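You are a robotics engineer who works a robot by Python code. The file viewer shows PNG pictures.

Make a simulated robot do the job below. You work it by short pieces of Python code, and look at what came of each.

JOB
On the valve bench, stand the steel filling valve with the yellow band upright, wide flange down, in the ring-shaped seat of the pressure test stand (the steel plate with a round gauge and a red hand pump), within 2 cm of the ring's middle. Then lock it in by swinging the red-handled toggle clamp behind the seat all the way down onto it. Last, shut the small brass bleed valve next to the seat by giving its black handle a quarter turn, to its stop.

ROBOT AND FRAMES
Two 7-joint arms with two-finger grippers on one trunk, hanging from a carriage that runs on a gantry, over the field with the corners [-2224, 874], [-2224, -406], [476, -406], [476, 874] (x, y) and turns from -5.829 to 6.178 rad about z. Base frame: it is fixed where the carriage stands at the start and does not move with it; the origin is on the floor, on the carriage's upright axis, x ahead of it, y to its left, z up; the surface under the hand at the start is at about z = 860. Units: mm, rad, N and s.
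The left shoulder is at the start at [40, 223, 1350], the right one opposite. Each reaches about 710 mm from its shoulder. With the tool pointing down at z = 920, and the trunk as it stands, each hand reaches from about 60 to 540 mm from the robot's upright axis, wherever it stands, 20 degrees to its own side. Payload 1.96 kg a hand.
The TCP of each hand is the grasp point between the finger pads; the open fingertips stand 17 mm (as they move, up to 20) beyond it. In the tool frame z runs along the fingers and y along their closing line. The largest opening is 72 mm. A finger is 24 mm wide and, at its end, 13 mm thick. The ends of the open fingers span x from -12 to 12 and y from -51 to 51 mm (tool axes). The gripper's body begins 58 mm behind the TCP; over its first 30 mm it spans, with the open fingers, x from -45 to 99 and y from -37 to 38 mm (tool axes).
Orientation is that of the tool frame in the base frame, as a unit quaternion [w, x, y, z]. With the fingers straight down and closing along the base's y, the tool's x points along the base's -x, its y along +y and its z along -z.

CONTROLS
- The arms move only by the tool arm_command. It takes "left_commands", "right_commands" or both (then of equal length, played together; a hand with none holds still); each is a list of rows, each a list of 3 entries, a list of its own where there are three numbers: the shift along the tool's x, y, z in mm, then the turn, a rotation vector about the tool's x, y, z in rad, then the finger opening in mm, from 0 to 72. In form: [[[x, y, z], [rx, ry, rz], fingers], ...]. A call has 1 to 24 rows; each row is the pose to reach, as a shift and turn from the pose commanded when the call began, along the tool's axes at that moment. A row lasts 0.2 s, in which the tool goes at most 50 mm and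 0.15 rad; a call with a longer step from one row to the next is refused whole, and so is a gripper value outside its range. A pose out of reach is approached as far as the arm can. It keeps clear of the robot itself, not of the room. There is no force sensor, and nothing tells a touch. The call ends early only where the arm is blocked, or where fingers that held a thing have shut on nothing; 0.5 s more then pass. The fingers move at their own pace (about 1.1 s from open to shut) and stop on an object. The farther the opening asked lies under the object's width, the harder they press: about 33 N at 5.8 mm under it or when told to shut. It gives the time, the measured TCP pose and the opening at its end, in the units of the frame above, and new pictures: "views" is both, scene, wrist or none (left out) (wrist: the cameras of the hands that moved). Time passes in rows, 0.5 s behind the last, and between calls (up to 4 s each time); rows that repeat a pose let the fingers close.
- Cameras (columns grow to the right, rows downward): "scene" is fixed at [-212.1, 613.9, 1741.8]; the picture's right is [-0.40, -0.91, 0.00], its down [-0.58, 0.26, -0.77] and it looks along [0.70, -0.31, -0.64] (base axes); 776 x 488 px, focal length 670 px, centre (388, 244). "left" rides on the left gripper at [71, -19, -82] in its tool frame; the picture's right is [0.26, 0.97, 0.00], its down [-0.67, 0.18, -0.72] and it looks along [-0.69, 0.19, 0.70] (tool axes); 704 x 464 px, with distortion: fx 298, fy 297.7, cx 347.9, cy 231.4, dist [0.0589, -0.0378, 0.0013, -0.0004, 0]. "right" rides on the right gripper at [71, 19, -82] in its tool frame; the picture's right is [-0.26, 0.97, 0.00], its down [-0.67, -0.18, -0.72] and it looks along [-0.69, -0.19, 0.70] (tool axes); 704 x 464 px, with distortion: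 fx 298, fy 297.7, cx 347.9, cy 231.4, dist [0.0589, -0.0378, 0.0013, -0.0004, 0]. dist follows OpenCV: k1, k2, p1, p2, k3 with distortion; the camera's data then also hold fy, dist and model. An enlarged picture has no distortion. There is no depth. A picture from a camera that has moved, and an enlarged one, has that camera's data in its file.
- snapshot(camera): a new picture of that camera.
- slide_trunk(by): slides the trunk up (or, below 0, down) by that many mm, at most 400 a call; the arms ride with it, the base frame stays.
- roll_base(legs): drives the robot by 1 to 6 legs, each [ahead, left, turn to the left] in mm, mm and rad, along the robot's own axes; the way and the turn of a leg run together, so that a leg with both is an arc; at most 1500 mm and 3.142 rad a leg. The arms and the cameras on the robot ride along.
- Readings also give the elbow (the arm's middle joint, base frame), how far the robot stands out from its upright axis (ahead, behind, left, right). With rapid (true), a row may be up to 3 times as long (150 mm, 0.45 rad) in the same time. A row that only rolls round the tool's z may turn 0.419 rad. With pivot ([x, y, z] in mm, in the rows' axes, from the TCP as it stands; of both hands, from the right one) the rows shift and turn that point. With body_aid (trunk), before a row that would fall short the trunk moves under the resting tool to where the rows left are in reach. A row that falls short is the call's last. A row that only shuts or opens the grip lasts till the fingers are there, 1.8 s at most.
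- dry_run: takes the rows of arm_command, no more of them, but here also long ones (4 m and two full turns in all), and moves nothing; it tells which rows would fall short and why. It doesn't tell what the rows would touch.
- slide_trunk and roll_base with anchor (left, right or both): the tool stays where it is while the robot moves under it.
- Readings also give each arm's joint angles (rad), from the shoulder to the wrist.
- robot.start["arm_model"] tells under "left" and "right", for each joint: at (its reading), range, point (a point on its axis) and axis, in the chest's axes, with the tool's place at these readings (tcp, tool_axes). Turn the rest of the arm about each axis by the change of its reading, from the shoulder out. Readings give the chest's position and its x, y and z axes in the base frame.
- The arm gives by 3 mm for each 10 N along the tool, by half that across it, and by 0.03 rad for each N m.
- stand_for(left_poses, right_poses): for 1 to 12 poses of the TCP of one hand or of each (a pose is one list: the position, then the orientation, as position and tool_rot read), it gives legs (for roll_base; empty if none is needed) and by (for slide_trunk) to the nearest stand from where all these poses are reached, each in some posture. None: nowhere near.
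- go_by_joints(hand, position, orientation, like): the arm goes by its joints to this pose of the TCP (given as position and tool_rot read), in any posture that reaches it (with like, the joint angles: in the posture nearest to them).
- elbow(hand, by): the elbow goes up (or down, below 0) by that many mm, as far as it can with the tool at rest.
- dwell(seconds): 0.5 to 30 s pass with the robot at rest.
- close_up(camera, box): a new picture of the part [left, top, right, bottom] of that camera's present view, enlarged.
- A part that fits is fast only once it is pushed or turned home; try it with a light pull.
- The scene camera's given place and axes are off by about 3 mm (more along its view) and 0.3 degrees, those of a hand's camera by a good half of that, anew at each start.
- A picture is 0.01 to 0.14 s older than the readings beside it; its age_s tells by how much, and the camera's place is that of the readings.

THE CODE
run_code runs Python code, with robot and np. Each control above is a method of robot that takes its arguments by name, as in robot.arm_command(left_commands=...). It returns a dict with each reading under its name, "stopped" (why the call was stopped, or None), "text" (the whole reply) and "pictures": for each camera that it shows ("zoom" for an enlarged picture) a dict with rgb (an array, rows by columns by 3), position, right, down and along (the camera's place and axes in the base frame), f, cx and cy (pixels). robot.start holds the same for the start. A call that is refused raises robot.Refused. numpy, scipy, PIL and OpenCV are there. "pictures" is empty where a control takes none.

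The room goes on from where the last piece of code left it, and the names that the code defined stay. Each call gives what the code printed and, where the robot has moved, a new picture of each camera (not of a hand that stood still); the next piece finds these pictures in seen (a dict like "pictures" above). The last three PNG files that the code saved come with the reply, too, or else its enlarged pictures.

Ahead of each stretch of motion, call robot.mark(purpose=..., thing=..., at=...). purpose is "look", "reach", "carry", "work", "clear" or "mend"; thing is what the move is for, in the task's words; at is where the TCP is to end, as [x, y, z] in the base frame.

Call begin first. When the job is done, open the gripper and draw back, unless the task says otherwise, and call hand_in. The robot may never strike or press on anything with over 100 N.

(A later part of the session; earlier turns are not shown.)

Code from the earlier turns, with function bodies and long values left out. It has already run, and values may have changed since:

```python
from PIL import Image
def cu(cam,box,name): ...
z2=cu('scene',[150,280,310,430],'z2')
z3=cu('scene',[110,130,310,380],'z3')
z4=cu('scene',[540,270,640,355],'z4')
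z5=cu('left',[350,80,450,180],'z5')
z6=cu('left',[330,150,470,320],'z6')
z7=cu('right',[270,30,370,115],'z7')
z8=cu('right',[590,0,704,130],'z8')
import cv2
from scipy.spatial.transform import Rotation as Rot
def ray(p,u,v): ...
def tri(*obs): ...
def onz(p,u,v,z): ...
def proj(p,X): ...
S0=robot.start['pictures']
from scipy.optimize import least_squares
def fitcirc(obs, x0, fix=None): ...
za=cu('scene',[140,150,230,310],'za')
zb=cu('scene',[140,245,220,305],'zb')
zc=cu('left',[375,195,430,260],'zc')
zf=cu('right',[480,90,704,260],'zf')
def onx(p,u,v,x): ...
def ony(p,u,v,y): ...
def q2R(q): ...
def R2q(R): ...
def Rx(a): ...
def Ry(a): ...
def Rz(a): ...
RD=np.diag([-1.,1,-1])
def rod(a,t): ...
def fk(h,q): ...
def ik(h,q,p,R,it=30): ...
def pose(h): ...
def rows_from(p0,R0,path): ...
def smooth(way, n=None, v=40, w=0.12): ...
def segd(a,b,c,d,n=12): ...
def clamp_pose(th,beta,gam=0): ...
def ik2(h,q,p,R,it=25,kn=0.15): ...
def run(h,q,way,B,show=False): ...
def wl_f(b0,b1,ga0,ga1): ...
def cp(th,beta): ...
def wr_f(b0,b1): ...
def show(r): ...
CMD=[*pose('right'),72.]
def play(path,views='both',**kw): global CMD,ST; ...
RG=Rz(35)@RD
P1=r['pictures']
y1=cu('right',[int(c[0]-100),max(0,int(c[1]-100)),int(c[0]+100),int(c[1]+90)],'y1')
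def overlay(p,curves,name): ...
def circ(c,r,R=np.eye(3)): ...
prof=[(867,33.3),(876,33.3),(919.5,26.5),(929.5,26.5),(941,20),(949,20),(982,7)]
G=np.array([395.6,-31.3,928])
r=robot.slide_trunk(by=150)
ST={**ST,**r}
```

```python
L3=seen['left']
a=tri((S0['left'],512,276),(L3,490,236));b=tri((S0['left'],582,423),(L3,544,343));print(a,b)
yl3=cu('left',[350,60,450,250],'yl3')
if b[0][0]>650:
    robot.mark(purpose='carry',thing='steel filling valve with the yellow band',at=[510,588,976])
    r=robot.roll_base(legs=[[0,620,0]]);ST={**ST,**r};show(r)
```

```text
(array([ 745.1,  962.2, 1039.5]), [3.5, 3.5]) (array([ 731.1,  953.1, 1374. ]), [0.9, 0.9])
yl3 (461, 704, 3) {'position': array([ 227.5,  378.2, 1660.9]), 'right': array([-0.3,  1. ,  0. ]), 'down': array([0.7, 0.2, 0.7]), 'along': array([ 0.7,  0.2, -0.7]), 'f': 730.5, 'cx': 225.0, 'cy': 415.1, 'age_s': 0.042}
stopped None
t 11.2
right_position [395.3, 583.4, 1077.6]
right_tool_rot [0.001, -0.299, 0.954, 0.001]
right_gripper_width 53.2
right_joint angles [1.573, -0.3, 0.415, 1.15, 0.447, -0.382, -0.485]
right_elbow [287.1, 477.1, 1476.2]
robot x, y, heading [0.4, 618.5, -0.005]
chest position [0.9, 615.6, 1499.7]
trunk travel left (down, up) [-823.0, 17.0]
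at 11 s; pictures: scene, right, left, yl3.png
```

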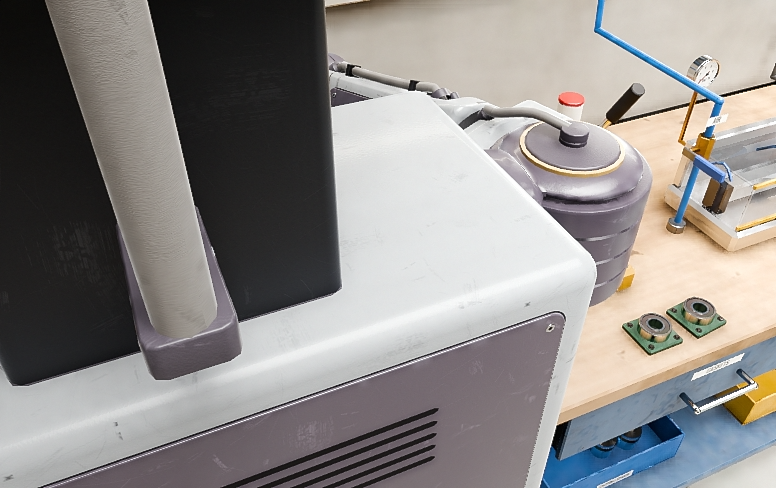

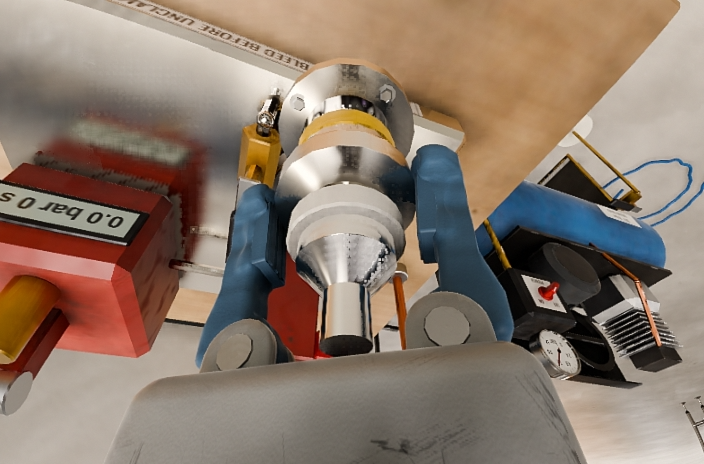

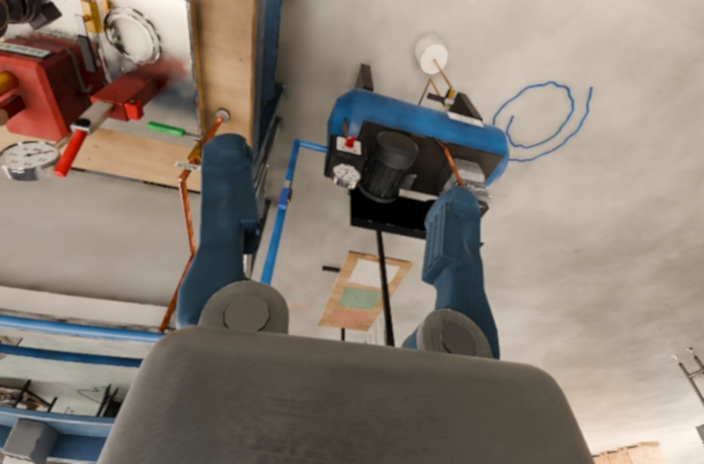

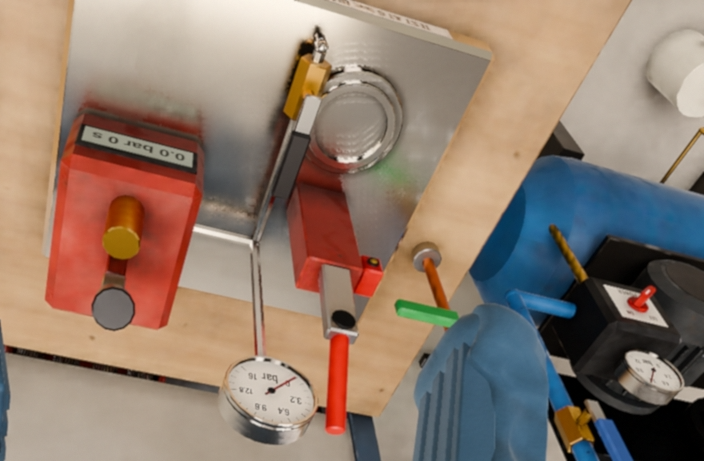

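```python
P4=dict(seen)
x1=cu('left',[60,0,180,90],'x1')
x2=cu('left',[0,60,170,190],'x2')
x3=cu('right',[200,70,320,200],'x3')
```

```text
x1 (461, 704, 3) {'position': array([ 227.6,  992.4, 1663.2]), 'right': array([-0.3,  1. ,  0. ]), 'down': array([0.7, 0.2, 0.7]), 'along': array([ 0.7,  0.2, -0.7]), 'f': 1467.2, 'cx': 1464.9, 'cy': 1143.7, 'age_s': 0.026}
x2 (461, 704, 3) {'position': array([ 227.6,  992.4, 1663.2]), 'right': array([-0.3,  1. ,  0. ]), 'down': array([0.7, 0.2, 0.7]), 'along': array([ 0.7,  0.2, -0.7]), 'f': 1027.5, 'cx': 1259.2, 'cy': 601.3, 'age_s': 0.026}
x3 (461, 704, 3) {'position': array([ 325.7,  557.6, 1160. ]), 'right': array([-0.3,  0.9,  0. ]), 'down': array([0.7, 0.2, 0.7]), 'along': array([ 0.7,  0.2, -0.7]), 'f': 1068.2, 'cx': 663.0, 'cy': 572.2, 'age_s': 0.029}
at 11 s; pictures: x1.png, x2.png, x3.png
```

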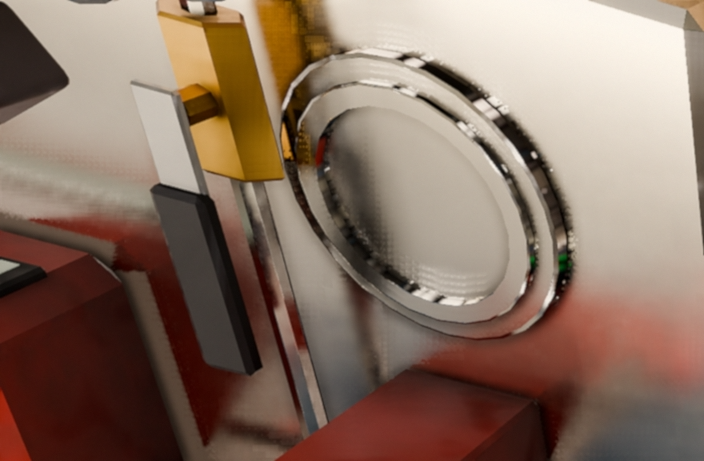

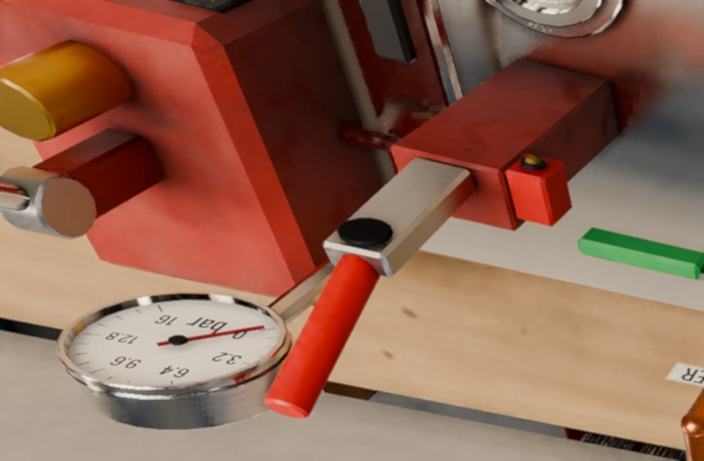

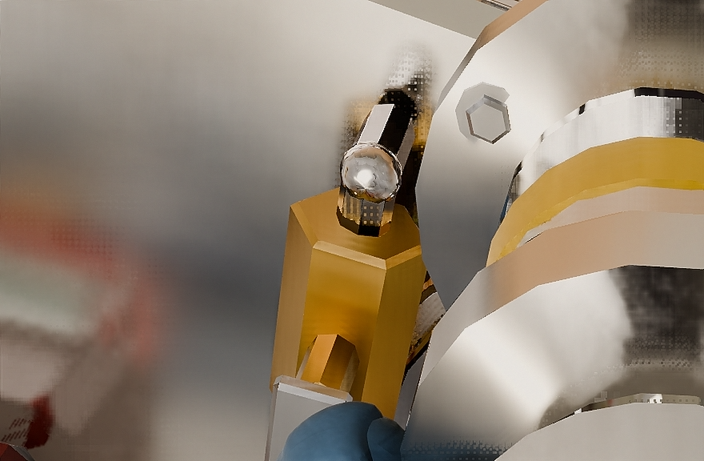

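```python
robot.mark(purpose='carry',thing='steel filling valve with the yellow band',at=[510,588,976])
r=robot.roll_base(legs=[[130,224,0]],anchor='right');ST={**ST,**r};show(r)
CMD=[*pose('right'),40.]
```

```text
stopped None
t 17.0
right_position [397.2, 584.3, 1077.7]
right_tool_rot [0.0, -0.3, 0.954, 0.001]
right_gripper_width 53.2
right_joint angles [1.765, 0.272, 0.084, 1.991, 0.134, 0.23, -0.829]
right_elbow [425.7, 549.7, 1521.9]
robot x, y, heading [132.6, 834.8, 0.004]
chest position [131.2, 837.4, 1499.8]
trunk travel left (down, up) [-823.0, 17.0]
at 17 s; pictures: scene, left
```

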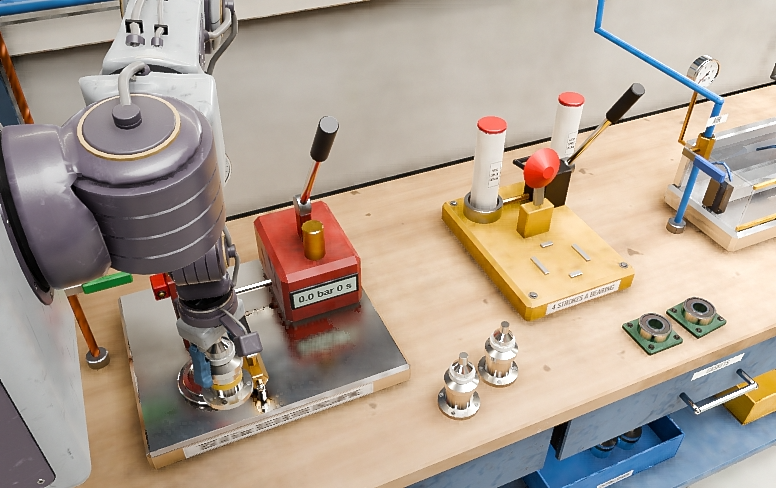

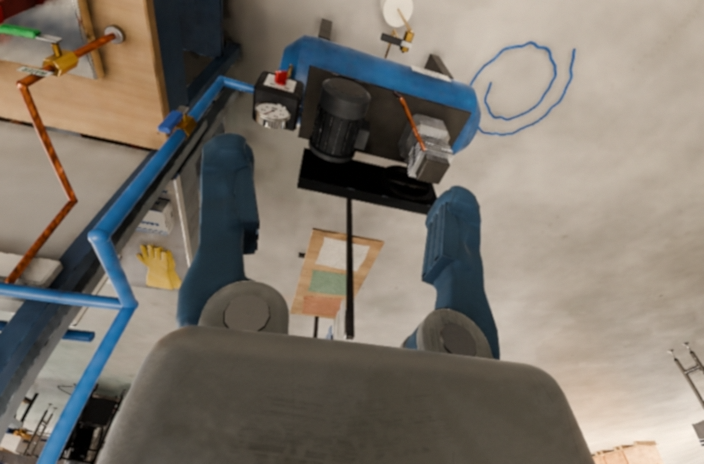

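```python
in_z2=[(251,315),(267,276),(302,251),(350,241),(393,255),(411,290),(395,330),(350,358),(300,360),(265,345)]
in_z5=[(470,280),(455,240),(420,219),(380,217),(345,228),(455,325),(420,353),(380,362),(340,352)]
in_x1=[(318,160),(328,123),(365,106),(410,113),(460,148),(497,198),(509,250),(495,290),(455,306),(400,292),(355,255),(326,205)]
print('left only',fitcirc([(z5,in_z5),(x1,in_x1)],[508,588,925,38]))
print('scene+x1',fitcirc([(z2,in_z2),(x1,in_x1)],[508,588,925,38]))
print('ball right only',tri((z8,594,95),(x3,371,173)),'scene+x3',tri((z2,488,349),(x3,371,173)),'left+x3',tri((z5,328,128),(x3,371,173)))
print('lever front R left only',tri((z5,297,236),(x1,132,82)),'right only',tri((z8,613,196),(x3,275,380)))
print('clamp tip left only',tri((z6,359,401),(x2,287,409),(yl3,335,430)))
print('clamp pad left only',tri((z6,368,247),(x2,365,232),(yl3,343,320)))
print('gauge left only',tri((z6,274,349),(x2,177,340),(yl3,271,390)))
print('lamp left only',tri((z6,403,158),(x2,533,160),(yl3,373,261)))
cur=robot.snapshot(camera='right')['pictures']['right']
pc,Rc=pose('right')
def vcam(p,R,c=cur,pc=pc,Rc=Rc):
    D=R@Rc.T;v=dict(c);v['position']=np.array(p)+D@(c['position']-pc)
    for k in('right','down','along'):v[k]=D@c[k]
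    return v
im=cur['rgb'].copy()
for p,yaw,col in [([420,586,1075],90,(0,255,0)),([445,586,1065],90,(255,0,0)),([510,587,1005],90,(0,0,255))]:
    v=vcam(p,Rz(yaw)@RD)
    for z,rr in((925,36),(925,45),(917,53)):
        cv2.polylines(im,[proj(v,circ([511,587,z],rr)).astype(np.int32)],True,col,1)
Image.fromarray(im).save('pred.png')
```

```text
left only (array([517.1, 590.9, 915.6,  38.5]), array([ 0.1, -0.4, -0.7, -0.1,  1.5,  0.9,  0.4, -0.5, -1.3, -1.3, -0.4,
       -0.3,  0.7,  0.5,  0.3, -0.7, -0.8, -0.2,  1.5,  1.3, -0.4]))
scene+x1 (array([517.2, 591.7, 920.9,  37.9]), array([-1.8,  0.1,  1.4,  2.6,  2.5,  1.3, -0.2, -2.5, -4.8, -3.5, -2.2,
        0. ,  1.6,  3.5,  3.7,  3.3,  1.3, -0.3, -1.5, -0.9, -1.3, -2.4]))
ball right only (array([448. , 533.5, 932.9]), [0.1, 0.1]) scene+x3 (array([443. , 532.8, 942.6]), [1.7, 1.7]) left+x3 (array([448.2, 532.4, 928.9]), [1.9, 1.9])
lever front R left only (array([476.7, 524.9, 970.7]), [0.3, 0.3]) right only (array([478. , 525.7, 974.6]), [0.3, 0.3])
clamp tip left only (array([ 652.2,  593.1, 1224.1]), [1.1, 1.6, 0.8])
clamp pad left only (array([ 602.7,  592.2, 1129.9]), [0.7, 0.7, 0.2])
gauge left only (array([ 643. ,  532.6, 1199.5]), [0.6, 1.2, 1.0])
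lamp left only (array([ 594. ,  632.7, 1031.9]), [0.4, 0.1, 0.5])
at 17 s; pictures: pred.png
```

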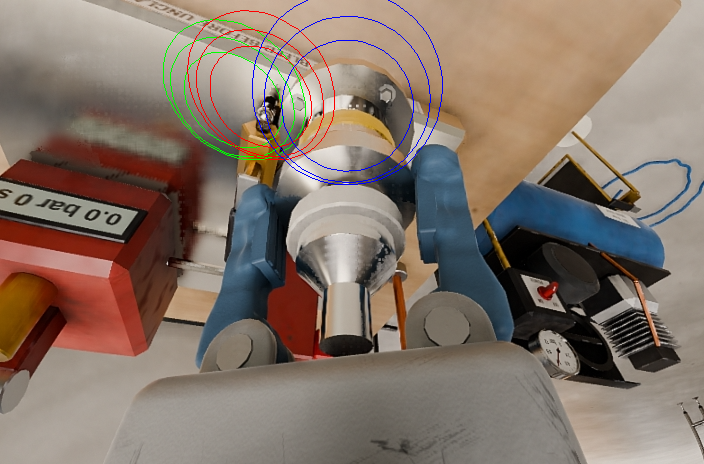

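```python
R90=Rz(90)@RD
robot.mark(purpose='carry',thing='steel filling valve with the yellow band',at=[514,590,972])
r=play(smooth([tuple(CMD),([440,587,1062],R90,40)],n=6,w=0.3) if False else smooth([tuple(CMD),([440,587,1062],R90,40)],w=0.135))
P5=r['pictures']
w1=cu('right',[150,0,350,170],'w1')
w2=cu('right',[0,90,250,400],'w2')
w3=cu('scene',[150,270,310,430],'w3')
```

```text
stopped None
t 19.5
right_position [438.7, 585.4, 1061.2]
right_tool_rot [0.002, -0.707, 0.708, -0.002]
right_gripper_width 53.2
right_joint angles [1.71, 0.063, -0.066, 1.792, -0.058, 0.087, -1.644]
right_elbow [434.1, 598.3, 1509.2]
robot x, y, heading [132.7, 834.8, 0.004]
chest position [131.2, 837.5, 1499.8]
trunk travel left (down, up) [-823.0, 17.0]
err [-1.3 -1.6 -0.8] [-0.  -0.3 -0.1]
w1 (461, 704, 3) {'position': array([ 420.1,  516.8, 1142.4]), 'right': array([-1. ,  0.3, -0. ]), 'down': array([0.2, 0.7, 0.7]), 'along': array([ 0.2,  0.7, -0.7]), 'f': 821.9, 'cx': 616.7, 'cy': 627.6, 'age_s': 0.047}
w2 (461, 704, 3) {'position': array([ 420.1,  516.8, 1142.4]), 'right': array([-1. ,  0.3, -0. ]), 'down': array([0.2, 0.7, 0.7]), 'along': array([ 0.2,  0.7, -0.7]), 'f': 440.3, 'cx': 581.0, 'cy': 210.5, 'age_s': 0.047}
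w3 (488, 776, 3) {'position': array([-212.1,  613.9, 1741.8]), 'right': array([-0.4, -0.9,  0. ]), 'down': array([-0.6,  0.3, -0.8]), 'along': array([ 0.7, -0.3, -0.6]), 'f': 2044.7, 'cx': 869.9, 'cy': -79.3, 'age_s': 0.107}
at 19 s; pictures: scene, right, w1.png, w2.png, w3.png
```

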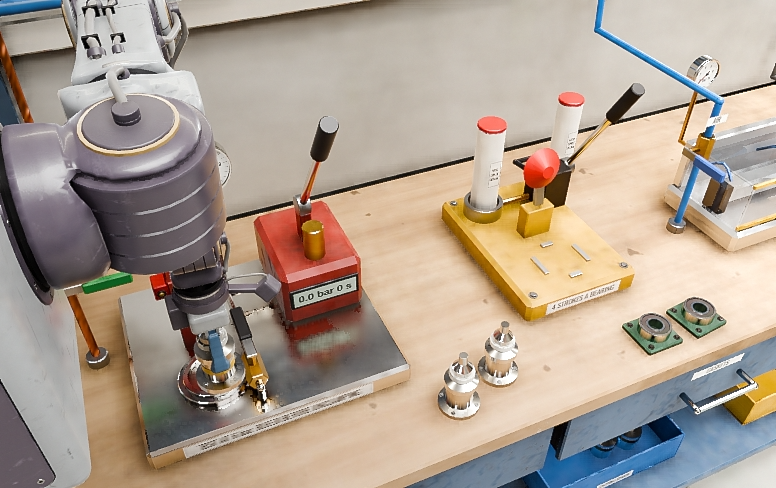

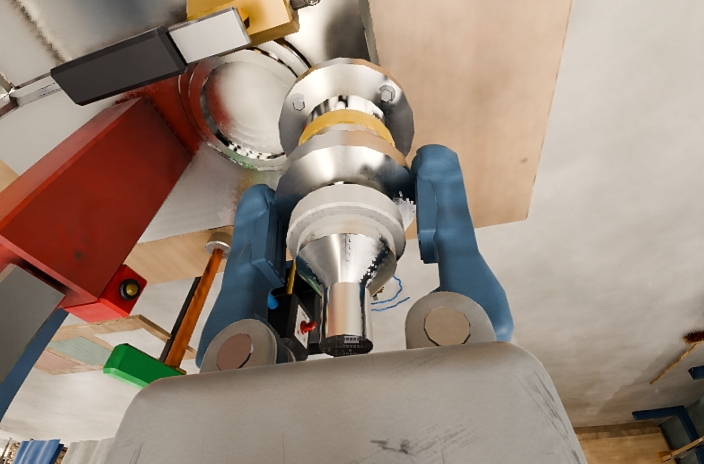

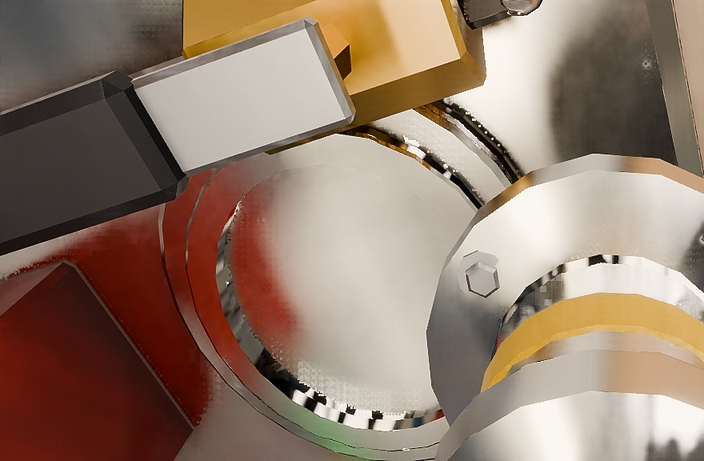

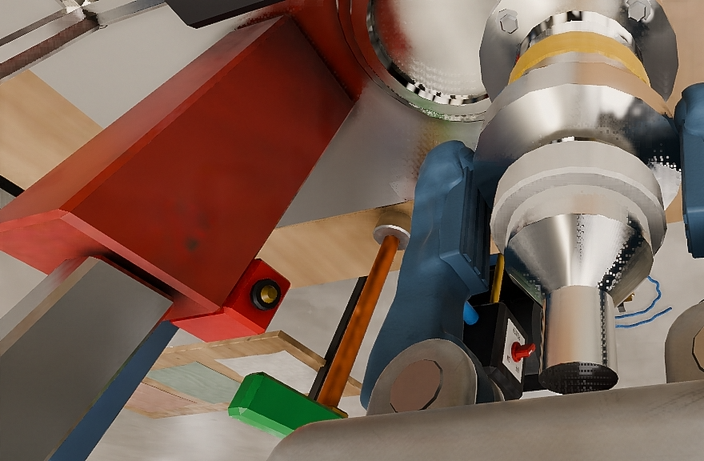

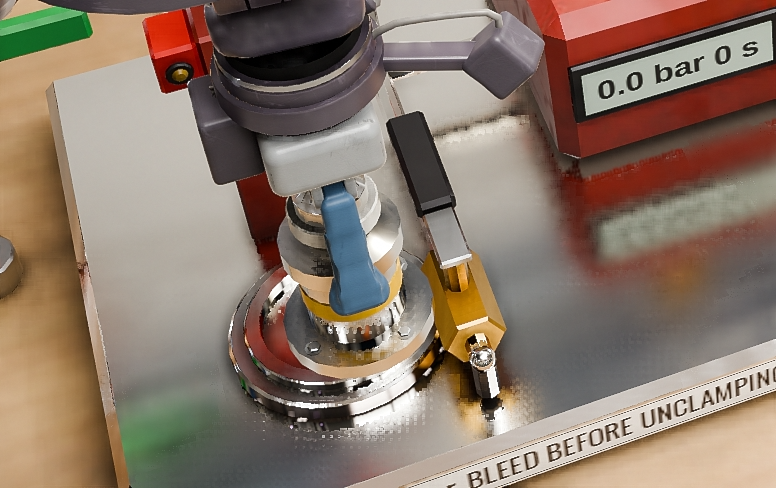

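```python
OBS={
'vtop':[(z4,419,79),(z7,301,338),(y1,347,334)],
'vbolt':[(z4,378,394),(z7,330,112),(y1,416,74)],
'ybolt':[(z4,62,139),(z7,581,424),(P1['right'],389,200)],
'ball':[(z2,488,349),(z5,328,128),(z8,594,95),(x3,371,173),(yl3,320,46)],
'levFR':[(z2,475,241),(z5,297,236),(z8,613,196),(x1,132,82),(x3,275,380),(w1,309,19)],
'levFL':[(z2,445,250),(z5,328,243),(z8,649,189),(x1,173,94),(w1,352,119)],
'tip':[(z3,282,65),(z6,359,401),(x2,287,409),(yl3,335,430)],
'pad':[(z3,320,205),(z6,368,247),(x2,365,232),(yl3,343,320)],
'gauge':[(z3,373,80),(z6,274,349),(x2,177,340),(yl3,271,390)],
'lamp':[(zb,240,405),(zc,469,93),(x2,533,160),(yl3,373,261),(w2,270,294)],
'knob':[(z3,588,189),(z6,76,144),(zf,381,264),(yl3,121,242),(x2,24,109)],
'colTR':[(zb,596,232),(zc,255,93),(x2,397,147),(w2,68,213)],
'colTL':[(zb,288,312),(zc,433,130),(x2,503,174),(w2,220,309)],
'armBR':[(zb,506,231),(zc,301,114),(x2,416,158),(w2,97,257)],
'armBL':[(zb,367,268),(zc,386,129),(x2,464,169),(w2,173,302)],
'pcorner':[(za,515,439),(z6,249,116),(zf,477,158),(yl3,256,243)],
}
def camname(p):
    if np.linalg.norm(p['position']-S0['scene']['position'])<1:return 'scene'
    return 'left' if any(np.linalg.norm(p['position']-l['position'])<3 for l in (S0['left'],L3,P4['left'])) else 'right'
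def vkey(p):return tuple(np.round(p['position'],0))
def corr(p,c,v=np.zeros(6)):
    M=np.stack([p['right'],p['down'],p['along']],1);M2=Rot.from_rotvec(v[3:]).as_matrix()@M@Rot.from_rotvec(c[3:]).as_matrix()
    o=dict(p);o['position']=p['position']+M@c[:3]+v[:3];o['right'],o['down'],o['along']=M2.T;return o
def bundle(OBS):
    global CC,VV,PT
    names=list(OBS);views=sorted({vkey(p) for o in OBS.values() for p,_,_ in o if camname(p)!='scene'});cams=['scene','left','right']
    X0=np.array([tri(*OBS[n])[0] for n in names])
    sc=np.array([[3,3,5,.005,.005,.005],[1.8,1.8,2.5,.003,.003,.003],[1.8,1.8,2.5,.003,.003,.003]]);sv=np.array([.7,.7,.7,.002,.002,.002])
    def un(x):return x[:18].reshape(3,6)*sc,x[18:18+6*len(views)].reshape(-1,6)*sv,X0+x[18+6*len(views):].reshape(-1,3)
    L=[(i,p,u,v,cams.index(camname(p)),views.index(vkey(p)) if camname(p)!='scene' else -1) for i,n in enumerate(names) for p,u,v in OBS[n]]
    def res(x):
        C,V,X=un(x);r=[x[:18+6*len(views)]]
        for i,p,u,v,ci,vi in L:
            pp=corr(p,C[ci],V[vi] if vi>=0 else np.zeros(6));d=np.linalg.norm(X0[i]-p['position'])
            r.append((proj(pp,X[i])[0]-[u+.5,v+.5])/np.hypot(1.2,0.5*p['f']/d))
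        return np.concatenate(r)
    s=least_squares(res,np.zeros(18+6*len(views)+3*len(names)),loss='soft_l1',f_scale=2)
    C,V,X=un(s.x);CC=dict(zip(cams,C));VV=dict(zip(views,V));PT=dict(zip(names,X))
    sd=np.sqrt(np.diag(np.linalg.inv(s.jac.T@s.jac)))[18+6*len(views):].reshape(-1,3)
    print('rms',np.sqrt(np.mean(s.fun**2)))
    for c in cams:print(c,CC[c][:3],np.round(np.degrees(CC[c][3:]),2).tolist())
    for n,e in zip(names,sd):print(n,PT[n],e)
def cx(p):return corr(p,CC[camname(p)],VV.get(vkey(p),np.zeros(6)))
bundle(OBS)
in_w1=[(218,280),(223,235),(243,196),(280,172),(325,163),(375,169),(420,189),(229,331),(255,375),(291,407),(335,426),(382,432),(426,424)]
print(fitcirc([(cx(w1),in_w1),(cx(z5),in_z5),(cx(x1),in_x1),(cx(z2),in_z2)],[512,590,922,38]))
fl_w1=[(232,260),(240,305),(264,348),(300,381),(340,404),(385,412),(425,408)]
for z in(905,910,915):print(z,least_squares(lambda c:[np.linalg.norm(onz(cx(w1),u,v,z)[:2]-c[:2])-c[2] for u,v in fl_w1],[512,590,38]).x)
print('col base',tri((cx(w1),66,261),(cx(z2),358,190),(cx(x1),413,367)),tri((cx(w1),195,430),(cx(z2),243,223),(cx(x1),538,402)))
```

```text
rms 0.5586547986782157
scene [-0.4 -0.8 -5.4] [-0.26, -0.12, -0.11]
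left [ 1.3 -0.2 -0.5] [-0.11, 0.02, 0.09]
right [ 1.5 -1.9 -1.7] [0.04, -0.06, -0.05]
vtop [394.2 -30.2 977.5] [1.5 1.2 2.5]
vbolt [367.8 -20.6 873.1] [1.4 1.3 2.7]
ybolt [465.   35.1 915.1] [1.6 1.3 2.5]
ball [445.6 534.4 931.8] [1.2 1.1 2.2]
levFR [476. 527. 973.] [1.2 1.1 2.1]
levFL [476.2 541.5 972.9] [1.2 1.1 2.1]
tip [ 651.   594.7 1226.4] [1.5 1.4 2. ]
pad [ 601.6  594.4 1132.3] [1.4 1.3 2. ]
gauge [ 641.9  534.6 1202. ] [1.5 1.3 2. ]
lamp [ 592.4  635.5 1035.3] [1.4 1.3 2. ]
knob [ 616.6  386.  1068.2] [1.5 1.2 2.1]
colTR [ 597.4  566.9 1049.1] [1.4 1.2 2. ]
colTL [ 598.   623.7 1049.1] [1.4 1.3 2. ]
armBR [ 597.2  581.  1055.6] [1.4 1.2 2. ]
armBL [ 596.1  607.1 1056.3] [1.4 1.3 2. ]
pcorner [666.2 535.  931.5] [1.8 1.5 2.6]
(array([515.7, 594.1, 919.5,  38.2]), array([-0.5, -0.7, -0.2, -0.4, -0.3,  0.3,  0.9,  0.7,  2.1,  2.5,  1.5,
        0.3, -0.5, -1. , -1.2, -0.8,  0.4,  2.5, -0.1, -0. , -0.3, -0.4,
       -0.8,  0. ,  0.1,  1. ,  0.6,  0.3, -0.9, -1. , -0.3,  1.5,  1.6,
       -0.1,  0.1, -0.7, -1.6, -1.8, -1.6, -0.9,  0.2,  0.2, -0.9,  0. ]))
905 [519.  596.5  37.2]
910 [516.8 594.8  36.5]
915 [514.7 593.   35.7]
col base (array([598. , 565.7, 899.9]), [1.7, 0.9, 2.4]) (array([596.8, 623.8, 902.3]), [0.9, 1.3, 0.8])
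at 19 s; pictures: none, as the robot has not moved
```

```python
SE=np.array([516.0,594.6])
robot.mark(purpose='carry',thing='steel filling valve with the yellow band',at=[*SE,975])
r=play(smooth([tuple(CMD),([SE[0]-4,SE[1]-0.3,1035],R90,40),([*SE,996],R90,40)],v=30))
P6=r['pictures']
w4=cu('right',[240,0,450,190],'w4')
w5=cu('scene',[165,320,280,420],'w5')
p,R=pose('right')
overlay(cx(w4),[(circ([515.7,594.3,919],rr),(0,255,0)) for rr in(37.5,45.5)]+[(circ(p-[0,0,56],33),(255,0,0))],'o4')
```

```text
stopped None
t 21.2
right_position [516.1, 594.9, 995.7]
right_tool_rot [0.001, -0.707, 0.707, 0.0]
right_gripper_width 53.2
right_joint angles [1.398, 0.035, -0.038, 1.161, -0.045, -0.236, -1.585]
right_elbow [423.0, 604.3, 1426.7]
robot x, y, heading [132.7, 834.8, 0.004]
chest position [131.2, 837.4, 1499.8]
trunk travel left (down, up) [-823.0, 17.0]
err [ 0.1  0.3 -0.3] [ 0.1 -0.1  0. ]
w4 (461, 704, 3) {'position': array([ 496.8,  524.5, 1076.5]), 'right': array([-1. ,  0.3, -0. ]), 'down': array([0.2, 0.7, 0.7]), 'along': array([ 0.2,  0.7, -0.7]), 'f': 737.4, 'cx': 358.9, 'cy': 562.7, 'age_s': 0.026}
w5 (488, 776, 3) {'position': array([-212.1,  613.9, 1741.8]), 'right': array([-0.4, -0.9,  0. ]), 'down': array([-0.6,  0.3, -0.8]), 'along': array([ 0.7, -0.3, -0.6]), 'f': 3271.5, 'cx': 1195.6, 'cy': -370.9, 'age_s': 0.052}
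at 21 s; pictures: scene, right, w4.png, w5.png, o4.png
```

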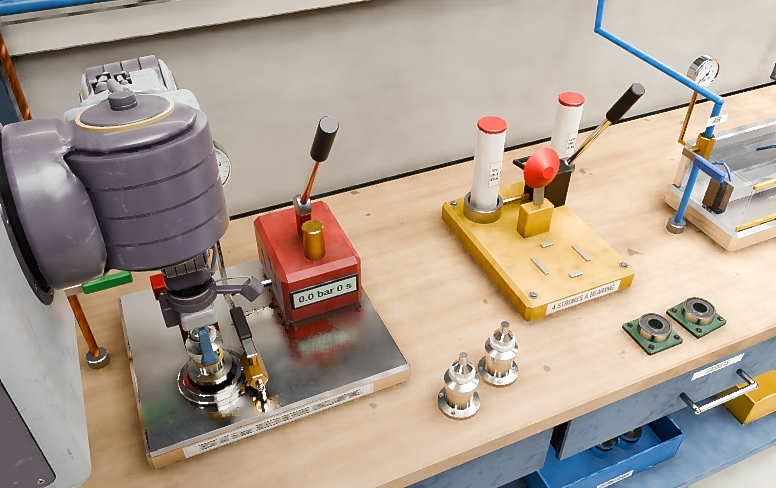

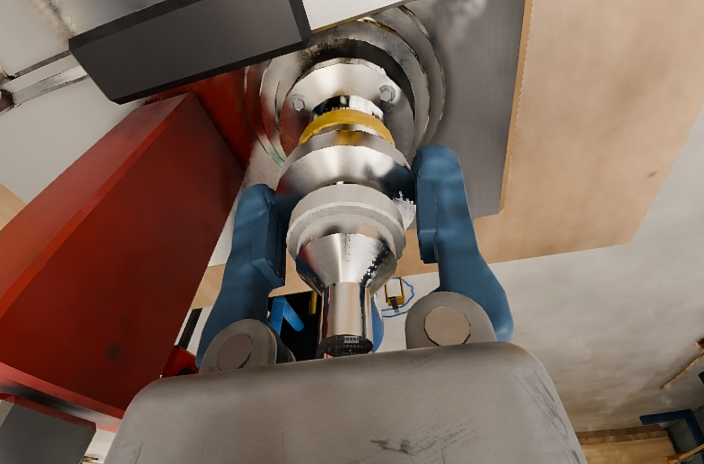

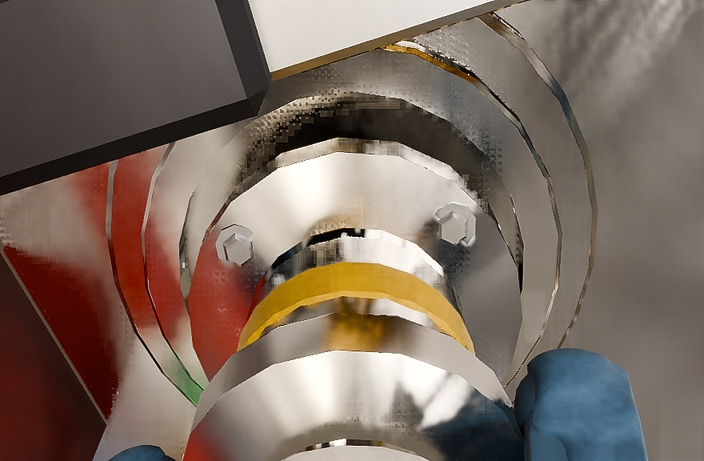

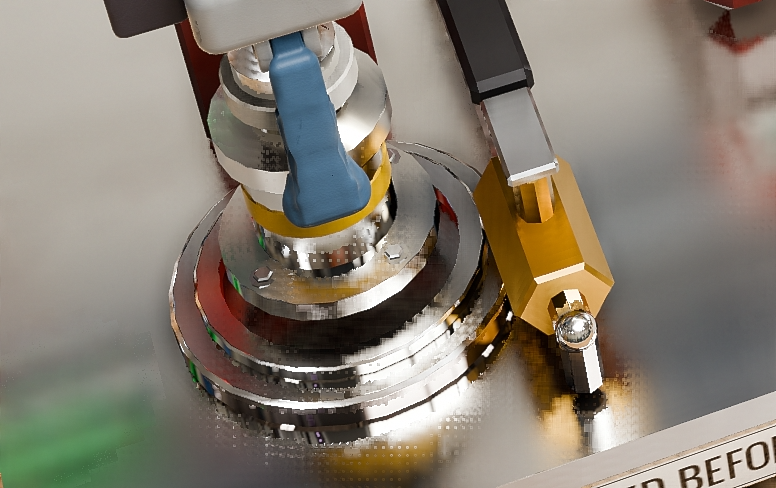

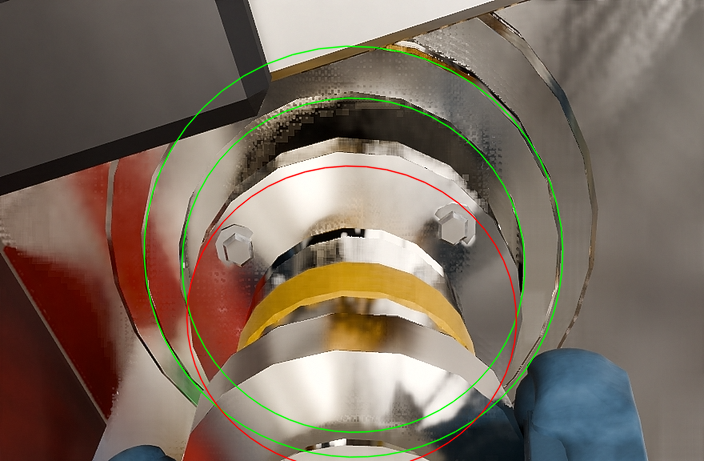

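```python
f4=[(189,305),(199,253),(226,206),(275,170),(335,153),(394,156),(451,181),(495,228),(520,290),(518,345)]
f5=[(219,240),(228,275),(250,298),(290,311),(340,306),(385,283),(420,250),(435,205),(425,172),(231,196)]
print(fitcirc([(cx(w4),f4),(cx(w5),f5)],[516,594,940,33]))
print('bolts',tri((cx(w4),455,224),(cx(w5),393,250)))
r4=[(180,260),(190,200),(215,155),(290,105),(350,92),(400,100),(455,127),(495,168),(519,230)]
print(fitcirc([(cx(w4),r4),(cx(w1),in_w1),(cx(z2),in_z2)],[516,594,919,38]))
p,R=pose('right')
overlay(cx(w5),[(circ([515.7,594.3,919],rr),(0,255,0)) for rr in(37.5,45.5)]+[(circ(p-[0,0,56],33),(255,0,0))],'o5')
```

```text
(array([515.8, 596. , 935.2,  34.4]), array([-0.4, -0.1,  0.4,  0.4,  0.4,  0.5,  0.4, -0.1,  0. ,  0.1, -0.9,
       -0.4,  0.5,  0.9,  0.4, -1.1, -1. , -0.6,  0.1,  0.5]))
bolts (array([492.3, 578.7, 939.1]), [1.1, 1.1])
(array([516.2, 594.6, 918.8,  38.2]), array([-0.6, -0. ,  0.4,  0.1,  0.5,  0.4,  0.3,  0.2, -0.5, -0.4, -0.6,
       -0. , -0.2,  0. ,  0.6,  1.2,  0.7,  2. ,  2.4,  1.3,  0.1, -0.6,
       -0.3, -0.9, -1.5, -1.5, -1.2, -0.6,  0.3,  0.1, -1.3, -0.5]))
at 21 s; pictures: o5.png
```

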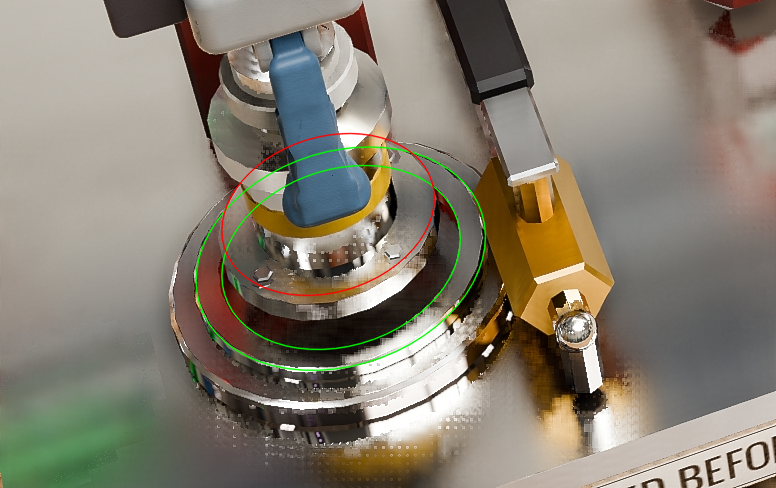

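```python
robot.mark(purpose='carry',thing='steel filling valve with the yellow band',at=[516.2,594,976.5])
r=play([([516.1,594.2,990],R90,40),([516.2,594,983],R90,40),([516.2,594,979],R90,40),([516.2,594,976.5],R90,40)])
w6=cu('right',[240,0,450,190],'w6')
w7=cu('scene',[165,320,280,420],'w7')
```

```text
stopped None
t 22.5
right_position [516.2, 593.7, 978.6]
right_tool_rot [0.0, -0.707, 0.707, 0.001]
right_gripper_width 53.2
right_joint angles [1.319, 0.038, -0.038, 1.052, -0.051, -0.267, -1.583]
right_elbow [416.8, 605.6, 1411.4]
robot x, y, heading [132.6, 834.8, 0.004]
chest position [131.2, 837.3, 1500.0]
trunk travel left (down, up) [-823.0, 17.0]
err [ 0.  -0.3  2.1] [0.1 0.1 0. ]
w6 (461, 704, 3) {'position': array([ 497.8,  523.4, 1060.2]), 'right': array([-1. ,  0.3,  0. ]), 'down': array([0.2, 0.7, 0.7]), 'along': array([ 0.2,  0.7, -0.7]), 'f': 737.4, 'cx': 358.9, 'cy': 562.7, 'age_s': 0.022}
w7 (488, 776, 3) {'position': array([-212.1,  613.9, 1741.8]), 'right': array([-0.4, -0.9,  0. ]), 'down': array([-0.6,  0.3, -0.8]), 'along': array([ 0.7, -0.3, -0.6]), 'f': 3271.5, 'cx': 1195.6, 'cy': -370.9, 'age_s': 0.082}
at 23 s; pictures: scene, right, w6.png, w7.png
```

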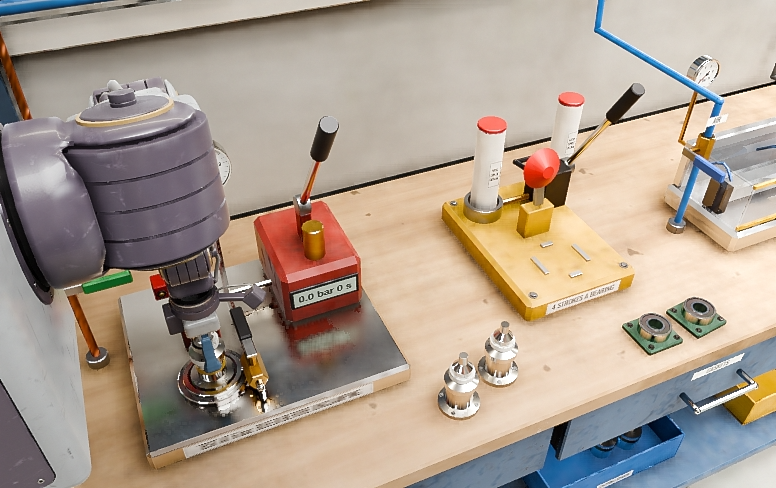

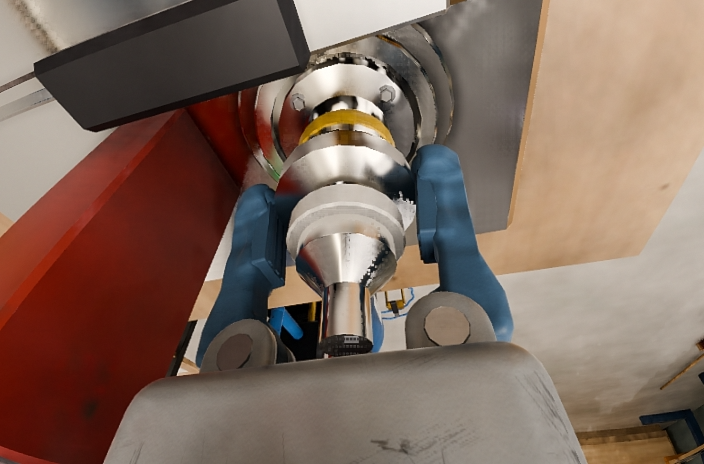

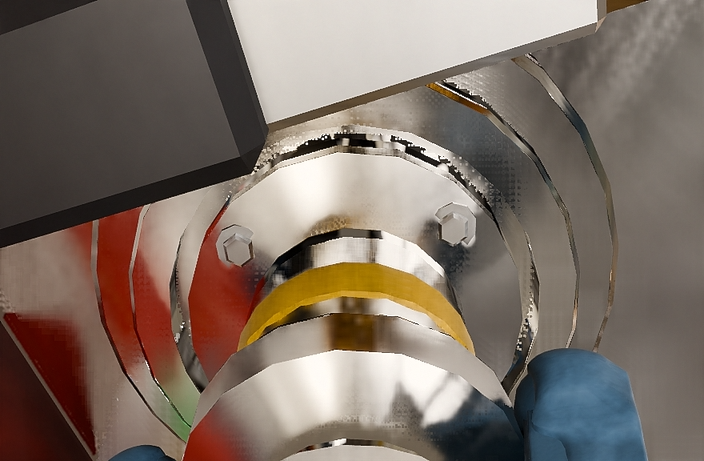

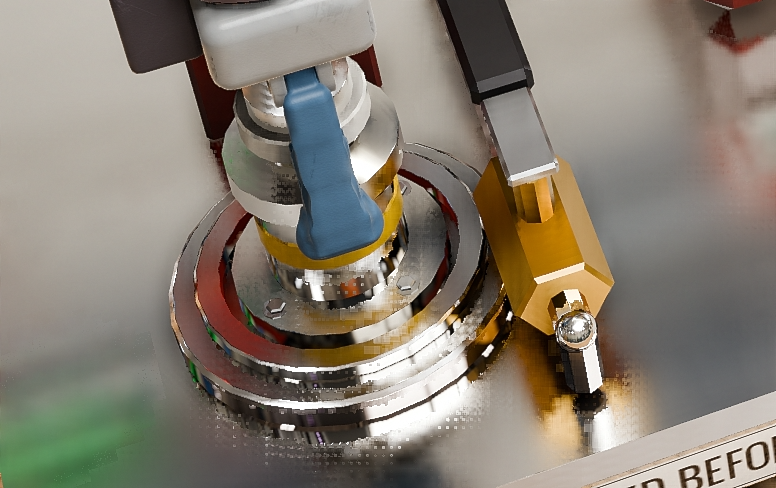

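```python
yc=594.4
for n,p,u,v,y in [('hbase za',za,347,220,yc),('hbase zc',zc,361,402,yc),('hbase x2',x2,358,268,yc),('tip za',za,297,39,yc),('tip x2',x2,287,409,yc),
 ('col backL zb',zb,252,192,624),('col backR zb',zb,556,112,566),('col backR zc',zc,207,180,566),('col backL x2',x2,513,229,624),
 ('armTL front x2',x2,385,257,607),('armTL back x2',x2,393,275,607),('armTR front x2',x2,325,243,581),('armTL za',za,322,240,607),('armTR za',za,380,226,581),('armTR zc',zc,326,362,581),('armTR back zc',zc,308,392,581),
 ('arm side back w2',w2,0,318,580),('arm side back w2b',w2,50,273,580),('arm side front w2',w2,0,350,580),('arm side front w2b',w2,90,258,580),('arm L front w2',w2,62,460,608),('arm L front w2b',w2,173,302,608)]:
    print(n,ony(cx(p),u,v,y))
print(tri((cx(za),347,220),(cx(zc),361,402),(cx(x2),358,268)))
print(tri((cx(za),380,226),(cx(zc),326,362),(cx(x2),325,243)))
```

```text
hbase za [ 633.8  594.4 1132.5]
hbase zc [ 615.7  594.4 1146.7]
hbase x2 [ 615.3  594.4 1146.8]
tip za [ 679.7  594.4 1209.6]
tip x2 [ 651.8  594.4 1226.7]
col backL zb [ 661.1  624.  1027.9]
col backR zb [ 631.6  566.  1052. ]
col backR zc [ 634.9  566.  1049.2]
col backL x2 [ 631.3  624.  1053.6]
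armTL front x2 [ 607.9  607.  1142. ]
armTL back x2 [ 619.4  607.  1141. ]
armTR front x2 [ 605.1  581.  1145. ]
armTL za [ 750.4  607.  1039.1]
armTR za [ 611.9  581.  1140.3]
armTR zc [ 606.4  581.  1143.5]
armTR back zc [ 619.1  581.  1143.4]
arm side back w2 [ 614.3  580.  1075.4]
arm side back w2b [ 612.6  580.  1059.4]
arm side front w2 [ 598.5  580.  1087.5]
arm side front w2b [ 599.1  580.  1056.1]
arm L front w2 [ 594.5  608.  1107.2]
arm L front w2b [ 598.2  608.  1055.3]
(array([ 615.4,  594.5, 1146.5]), [0.7, 0.4, 0.3])
(array([ 605.5,  580.8, 1144.6]), [0.5, 0.4, 0.2])
at 23 s; pictures: none, as the robot has not moved
```

```python
def RB(b):return Ry(b-90)@R90
robot.mark(purpose='clear',thing='steel filling valve with the yellow band',at=[516,594,1065])
r=play([([516.2,594,976.5],R90,68),([516.2,594,992],R90,68),([516.2,594,1025],R90,68),([516.2,594,1065],R90,68)])
P7=r['pictures']
w8=cu('right',[0,0,450,400],'w8')
w9=cu('scene',[150,290,290,420],'w9')
path=smooth([tuple(CMD),([528,595,1190],R90,56),([582,595.5,1262],R90,46),([640,596,1262],RB(92),44)])
print(robot.dry_run(right_commands=rows_from(CMD[0],CMD[1],path+[([644,596,1210],RB(99),44)]))['text'])
```

```text
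stopped None
t 24.4
right_position [517.0, 596.1, 1064.8]
right_tool_rot [0.001, -0.707, 0.707, 0.0]
right_gripper_width 68.0
right_joint angles [1.674, 0.045, -0.026, 1.47, -0.023, -0.202, -1.611]
right_elbow [435.4, 601.0, 1497.8]
robot x, y, heading [132.7, 834.8, 0.004]
chest position [131.4, 837.3, 1499.3]
trunk travel left (down, up) [-823.0, 17.0]
err [ 0.8  2.1 -0.2] [ 0.1 -0.1  0. ]
w8 (461, 704, 3) {'position': array([ 497.8,  524.6, 1145.8]), 'right': array([-1. ,  0.3, -0. ]), 'down': array([0.2, 0.7, 0.7]), 'along': array([ 0.2,  0.7, -0.7]), 'f': 330.6, 'cx': 436.2, 'cy': 272.9, 'age_s': 0.034}
w9 (488, 776, 3) {'position': array([-212.1,  613.9, 1741.8]), 'right': array([-0.4, -0.9,  0. ]), 'down': array([-0.6,  0.3, -0.8]), 'along': array([ 0.7, -0.3, -0.6]), 'f': 2516.5, 'cx': 1018.6, 'cy': -172.7, 'age_s': 0.06}
every row is in reach
at 24 s; pictures: scene, right, w8.png, w9.png
```

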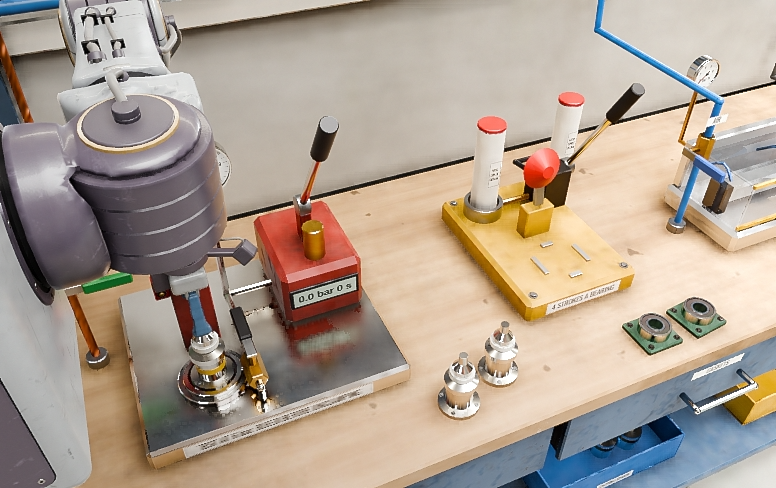

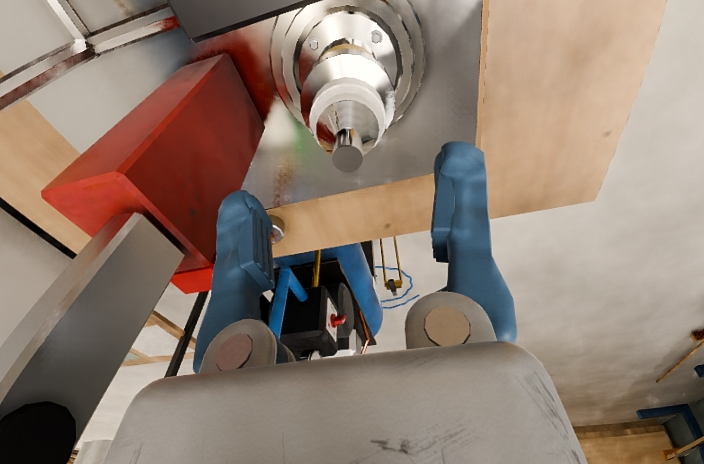

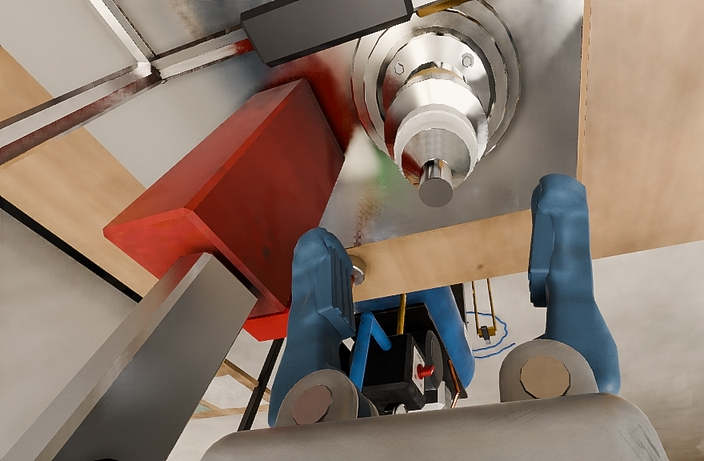

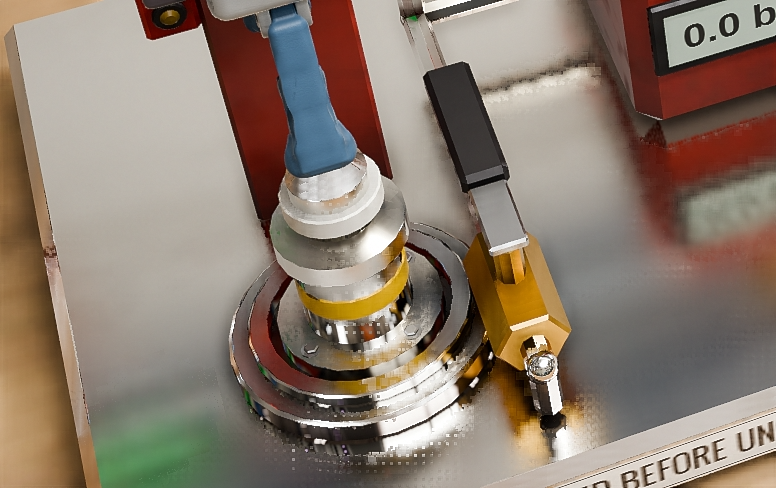

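```python
print('valve top',tri((cx(w8),436,193),(cx(P7['right']),347,159),) if False else onz(cx(w8),436,193,1029))
v0=cu('right',[20,150,220,320],'v0')
robot.mark(purpose='reach',thing='red handle of the toggle clamp',at=[644,595,1210])
r=play(path)
P8=r['pictures']
v1=cu('right',[200,0,500,300],'v1')
hb=np.array([615.4,594.5,1146.5]);ht=np.array([651.3,594.5,1226.5])
overlay(cx(v1),[(circ(ht,8,Ry(24.2)),(0,255,0)),(circ(hb,8,Ry(24.2)),(0,255,0)),(circ([641.9,534.6,1202],40,Ry(90)),(0,255,255))],'ov1')
```

```text
valve top [ 515.2  592.9 1029. ]
v0 (461, 704, 3) {'position': array([ 497.8,  524.6, 1145.8]), 'right': array([-1. ,  0.3, -0. ]), 'down': array([0.2, 0.7, 0.7]), 'along': array([ 0.2,  0.7, -0.7]), 'f': 816.6, 'cx': 967.3, 'cy': 221.3, 'age_s': 0.034}
stopped None
t 27.0
right_position [641.7, 595.7, 1262.7]
right_tool_rot [-0.01, -0.706, 0.708, 0.012]
right_gripper_width 42.6
right_joint angles [2.025, 0.03, -0.049, 1.145, -0.051, -0.911, -1.578]
right_elbow [421.7, 605.8, 1588.1]
robot x, y, heading [132.7, 834.8, 0.004]
chest position [131.4, 837.3, 1499.4]
trunk travel left (down, up) [-823.0, 17.0]
err [ 1.7 -0.3  0.7] [ 0.2 -0.2 -0.2]
v1 (461, 704, 3) {'position': array([ 625.5,  523.8, 1346.6]), 'right': array([-1. ,  0.3,  0. ]), 'down': array([0.2, 0.7, 0.7]), 'along': array([ 0.2,  0.7, -0.7]), 'f': 464.2, 'cx': 348.6, 'cy': 354.1, 'age_s': 0.027}
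at 27 s; pictures: scene, right, v0.png, v1.png, ov1.png
```

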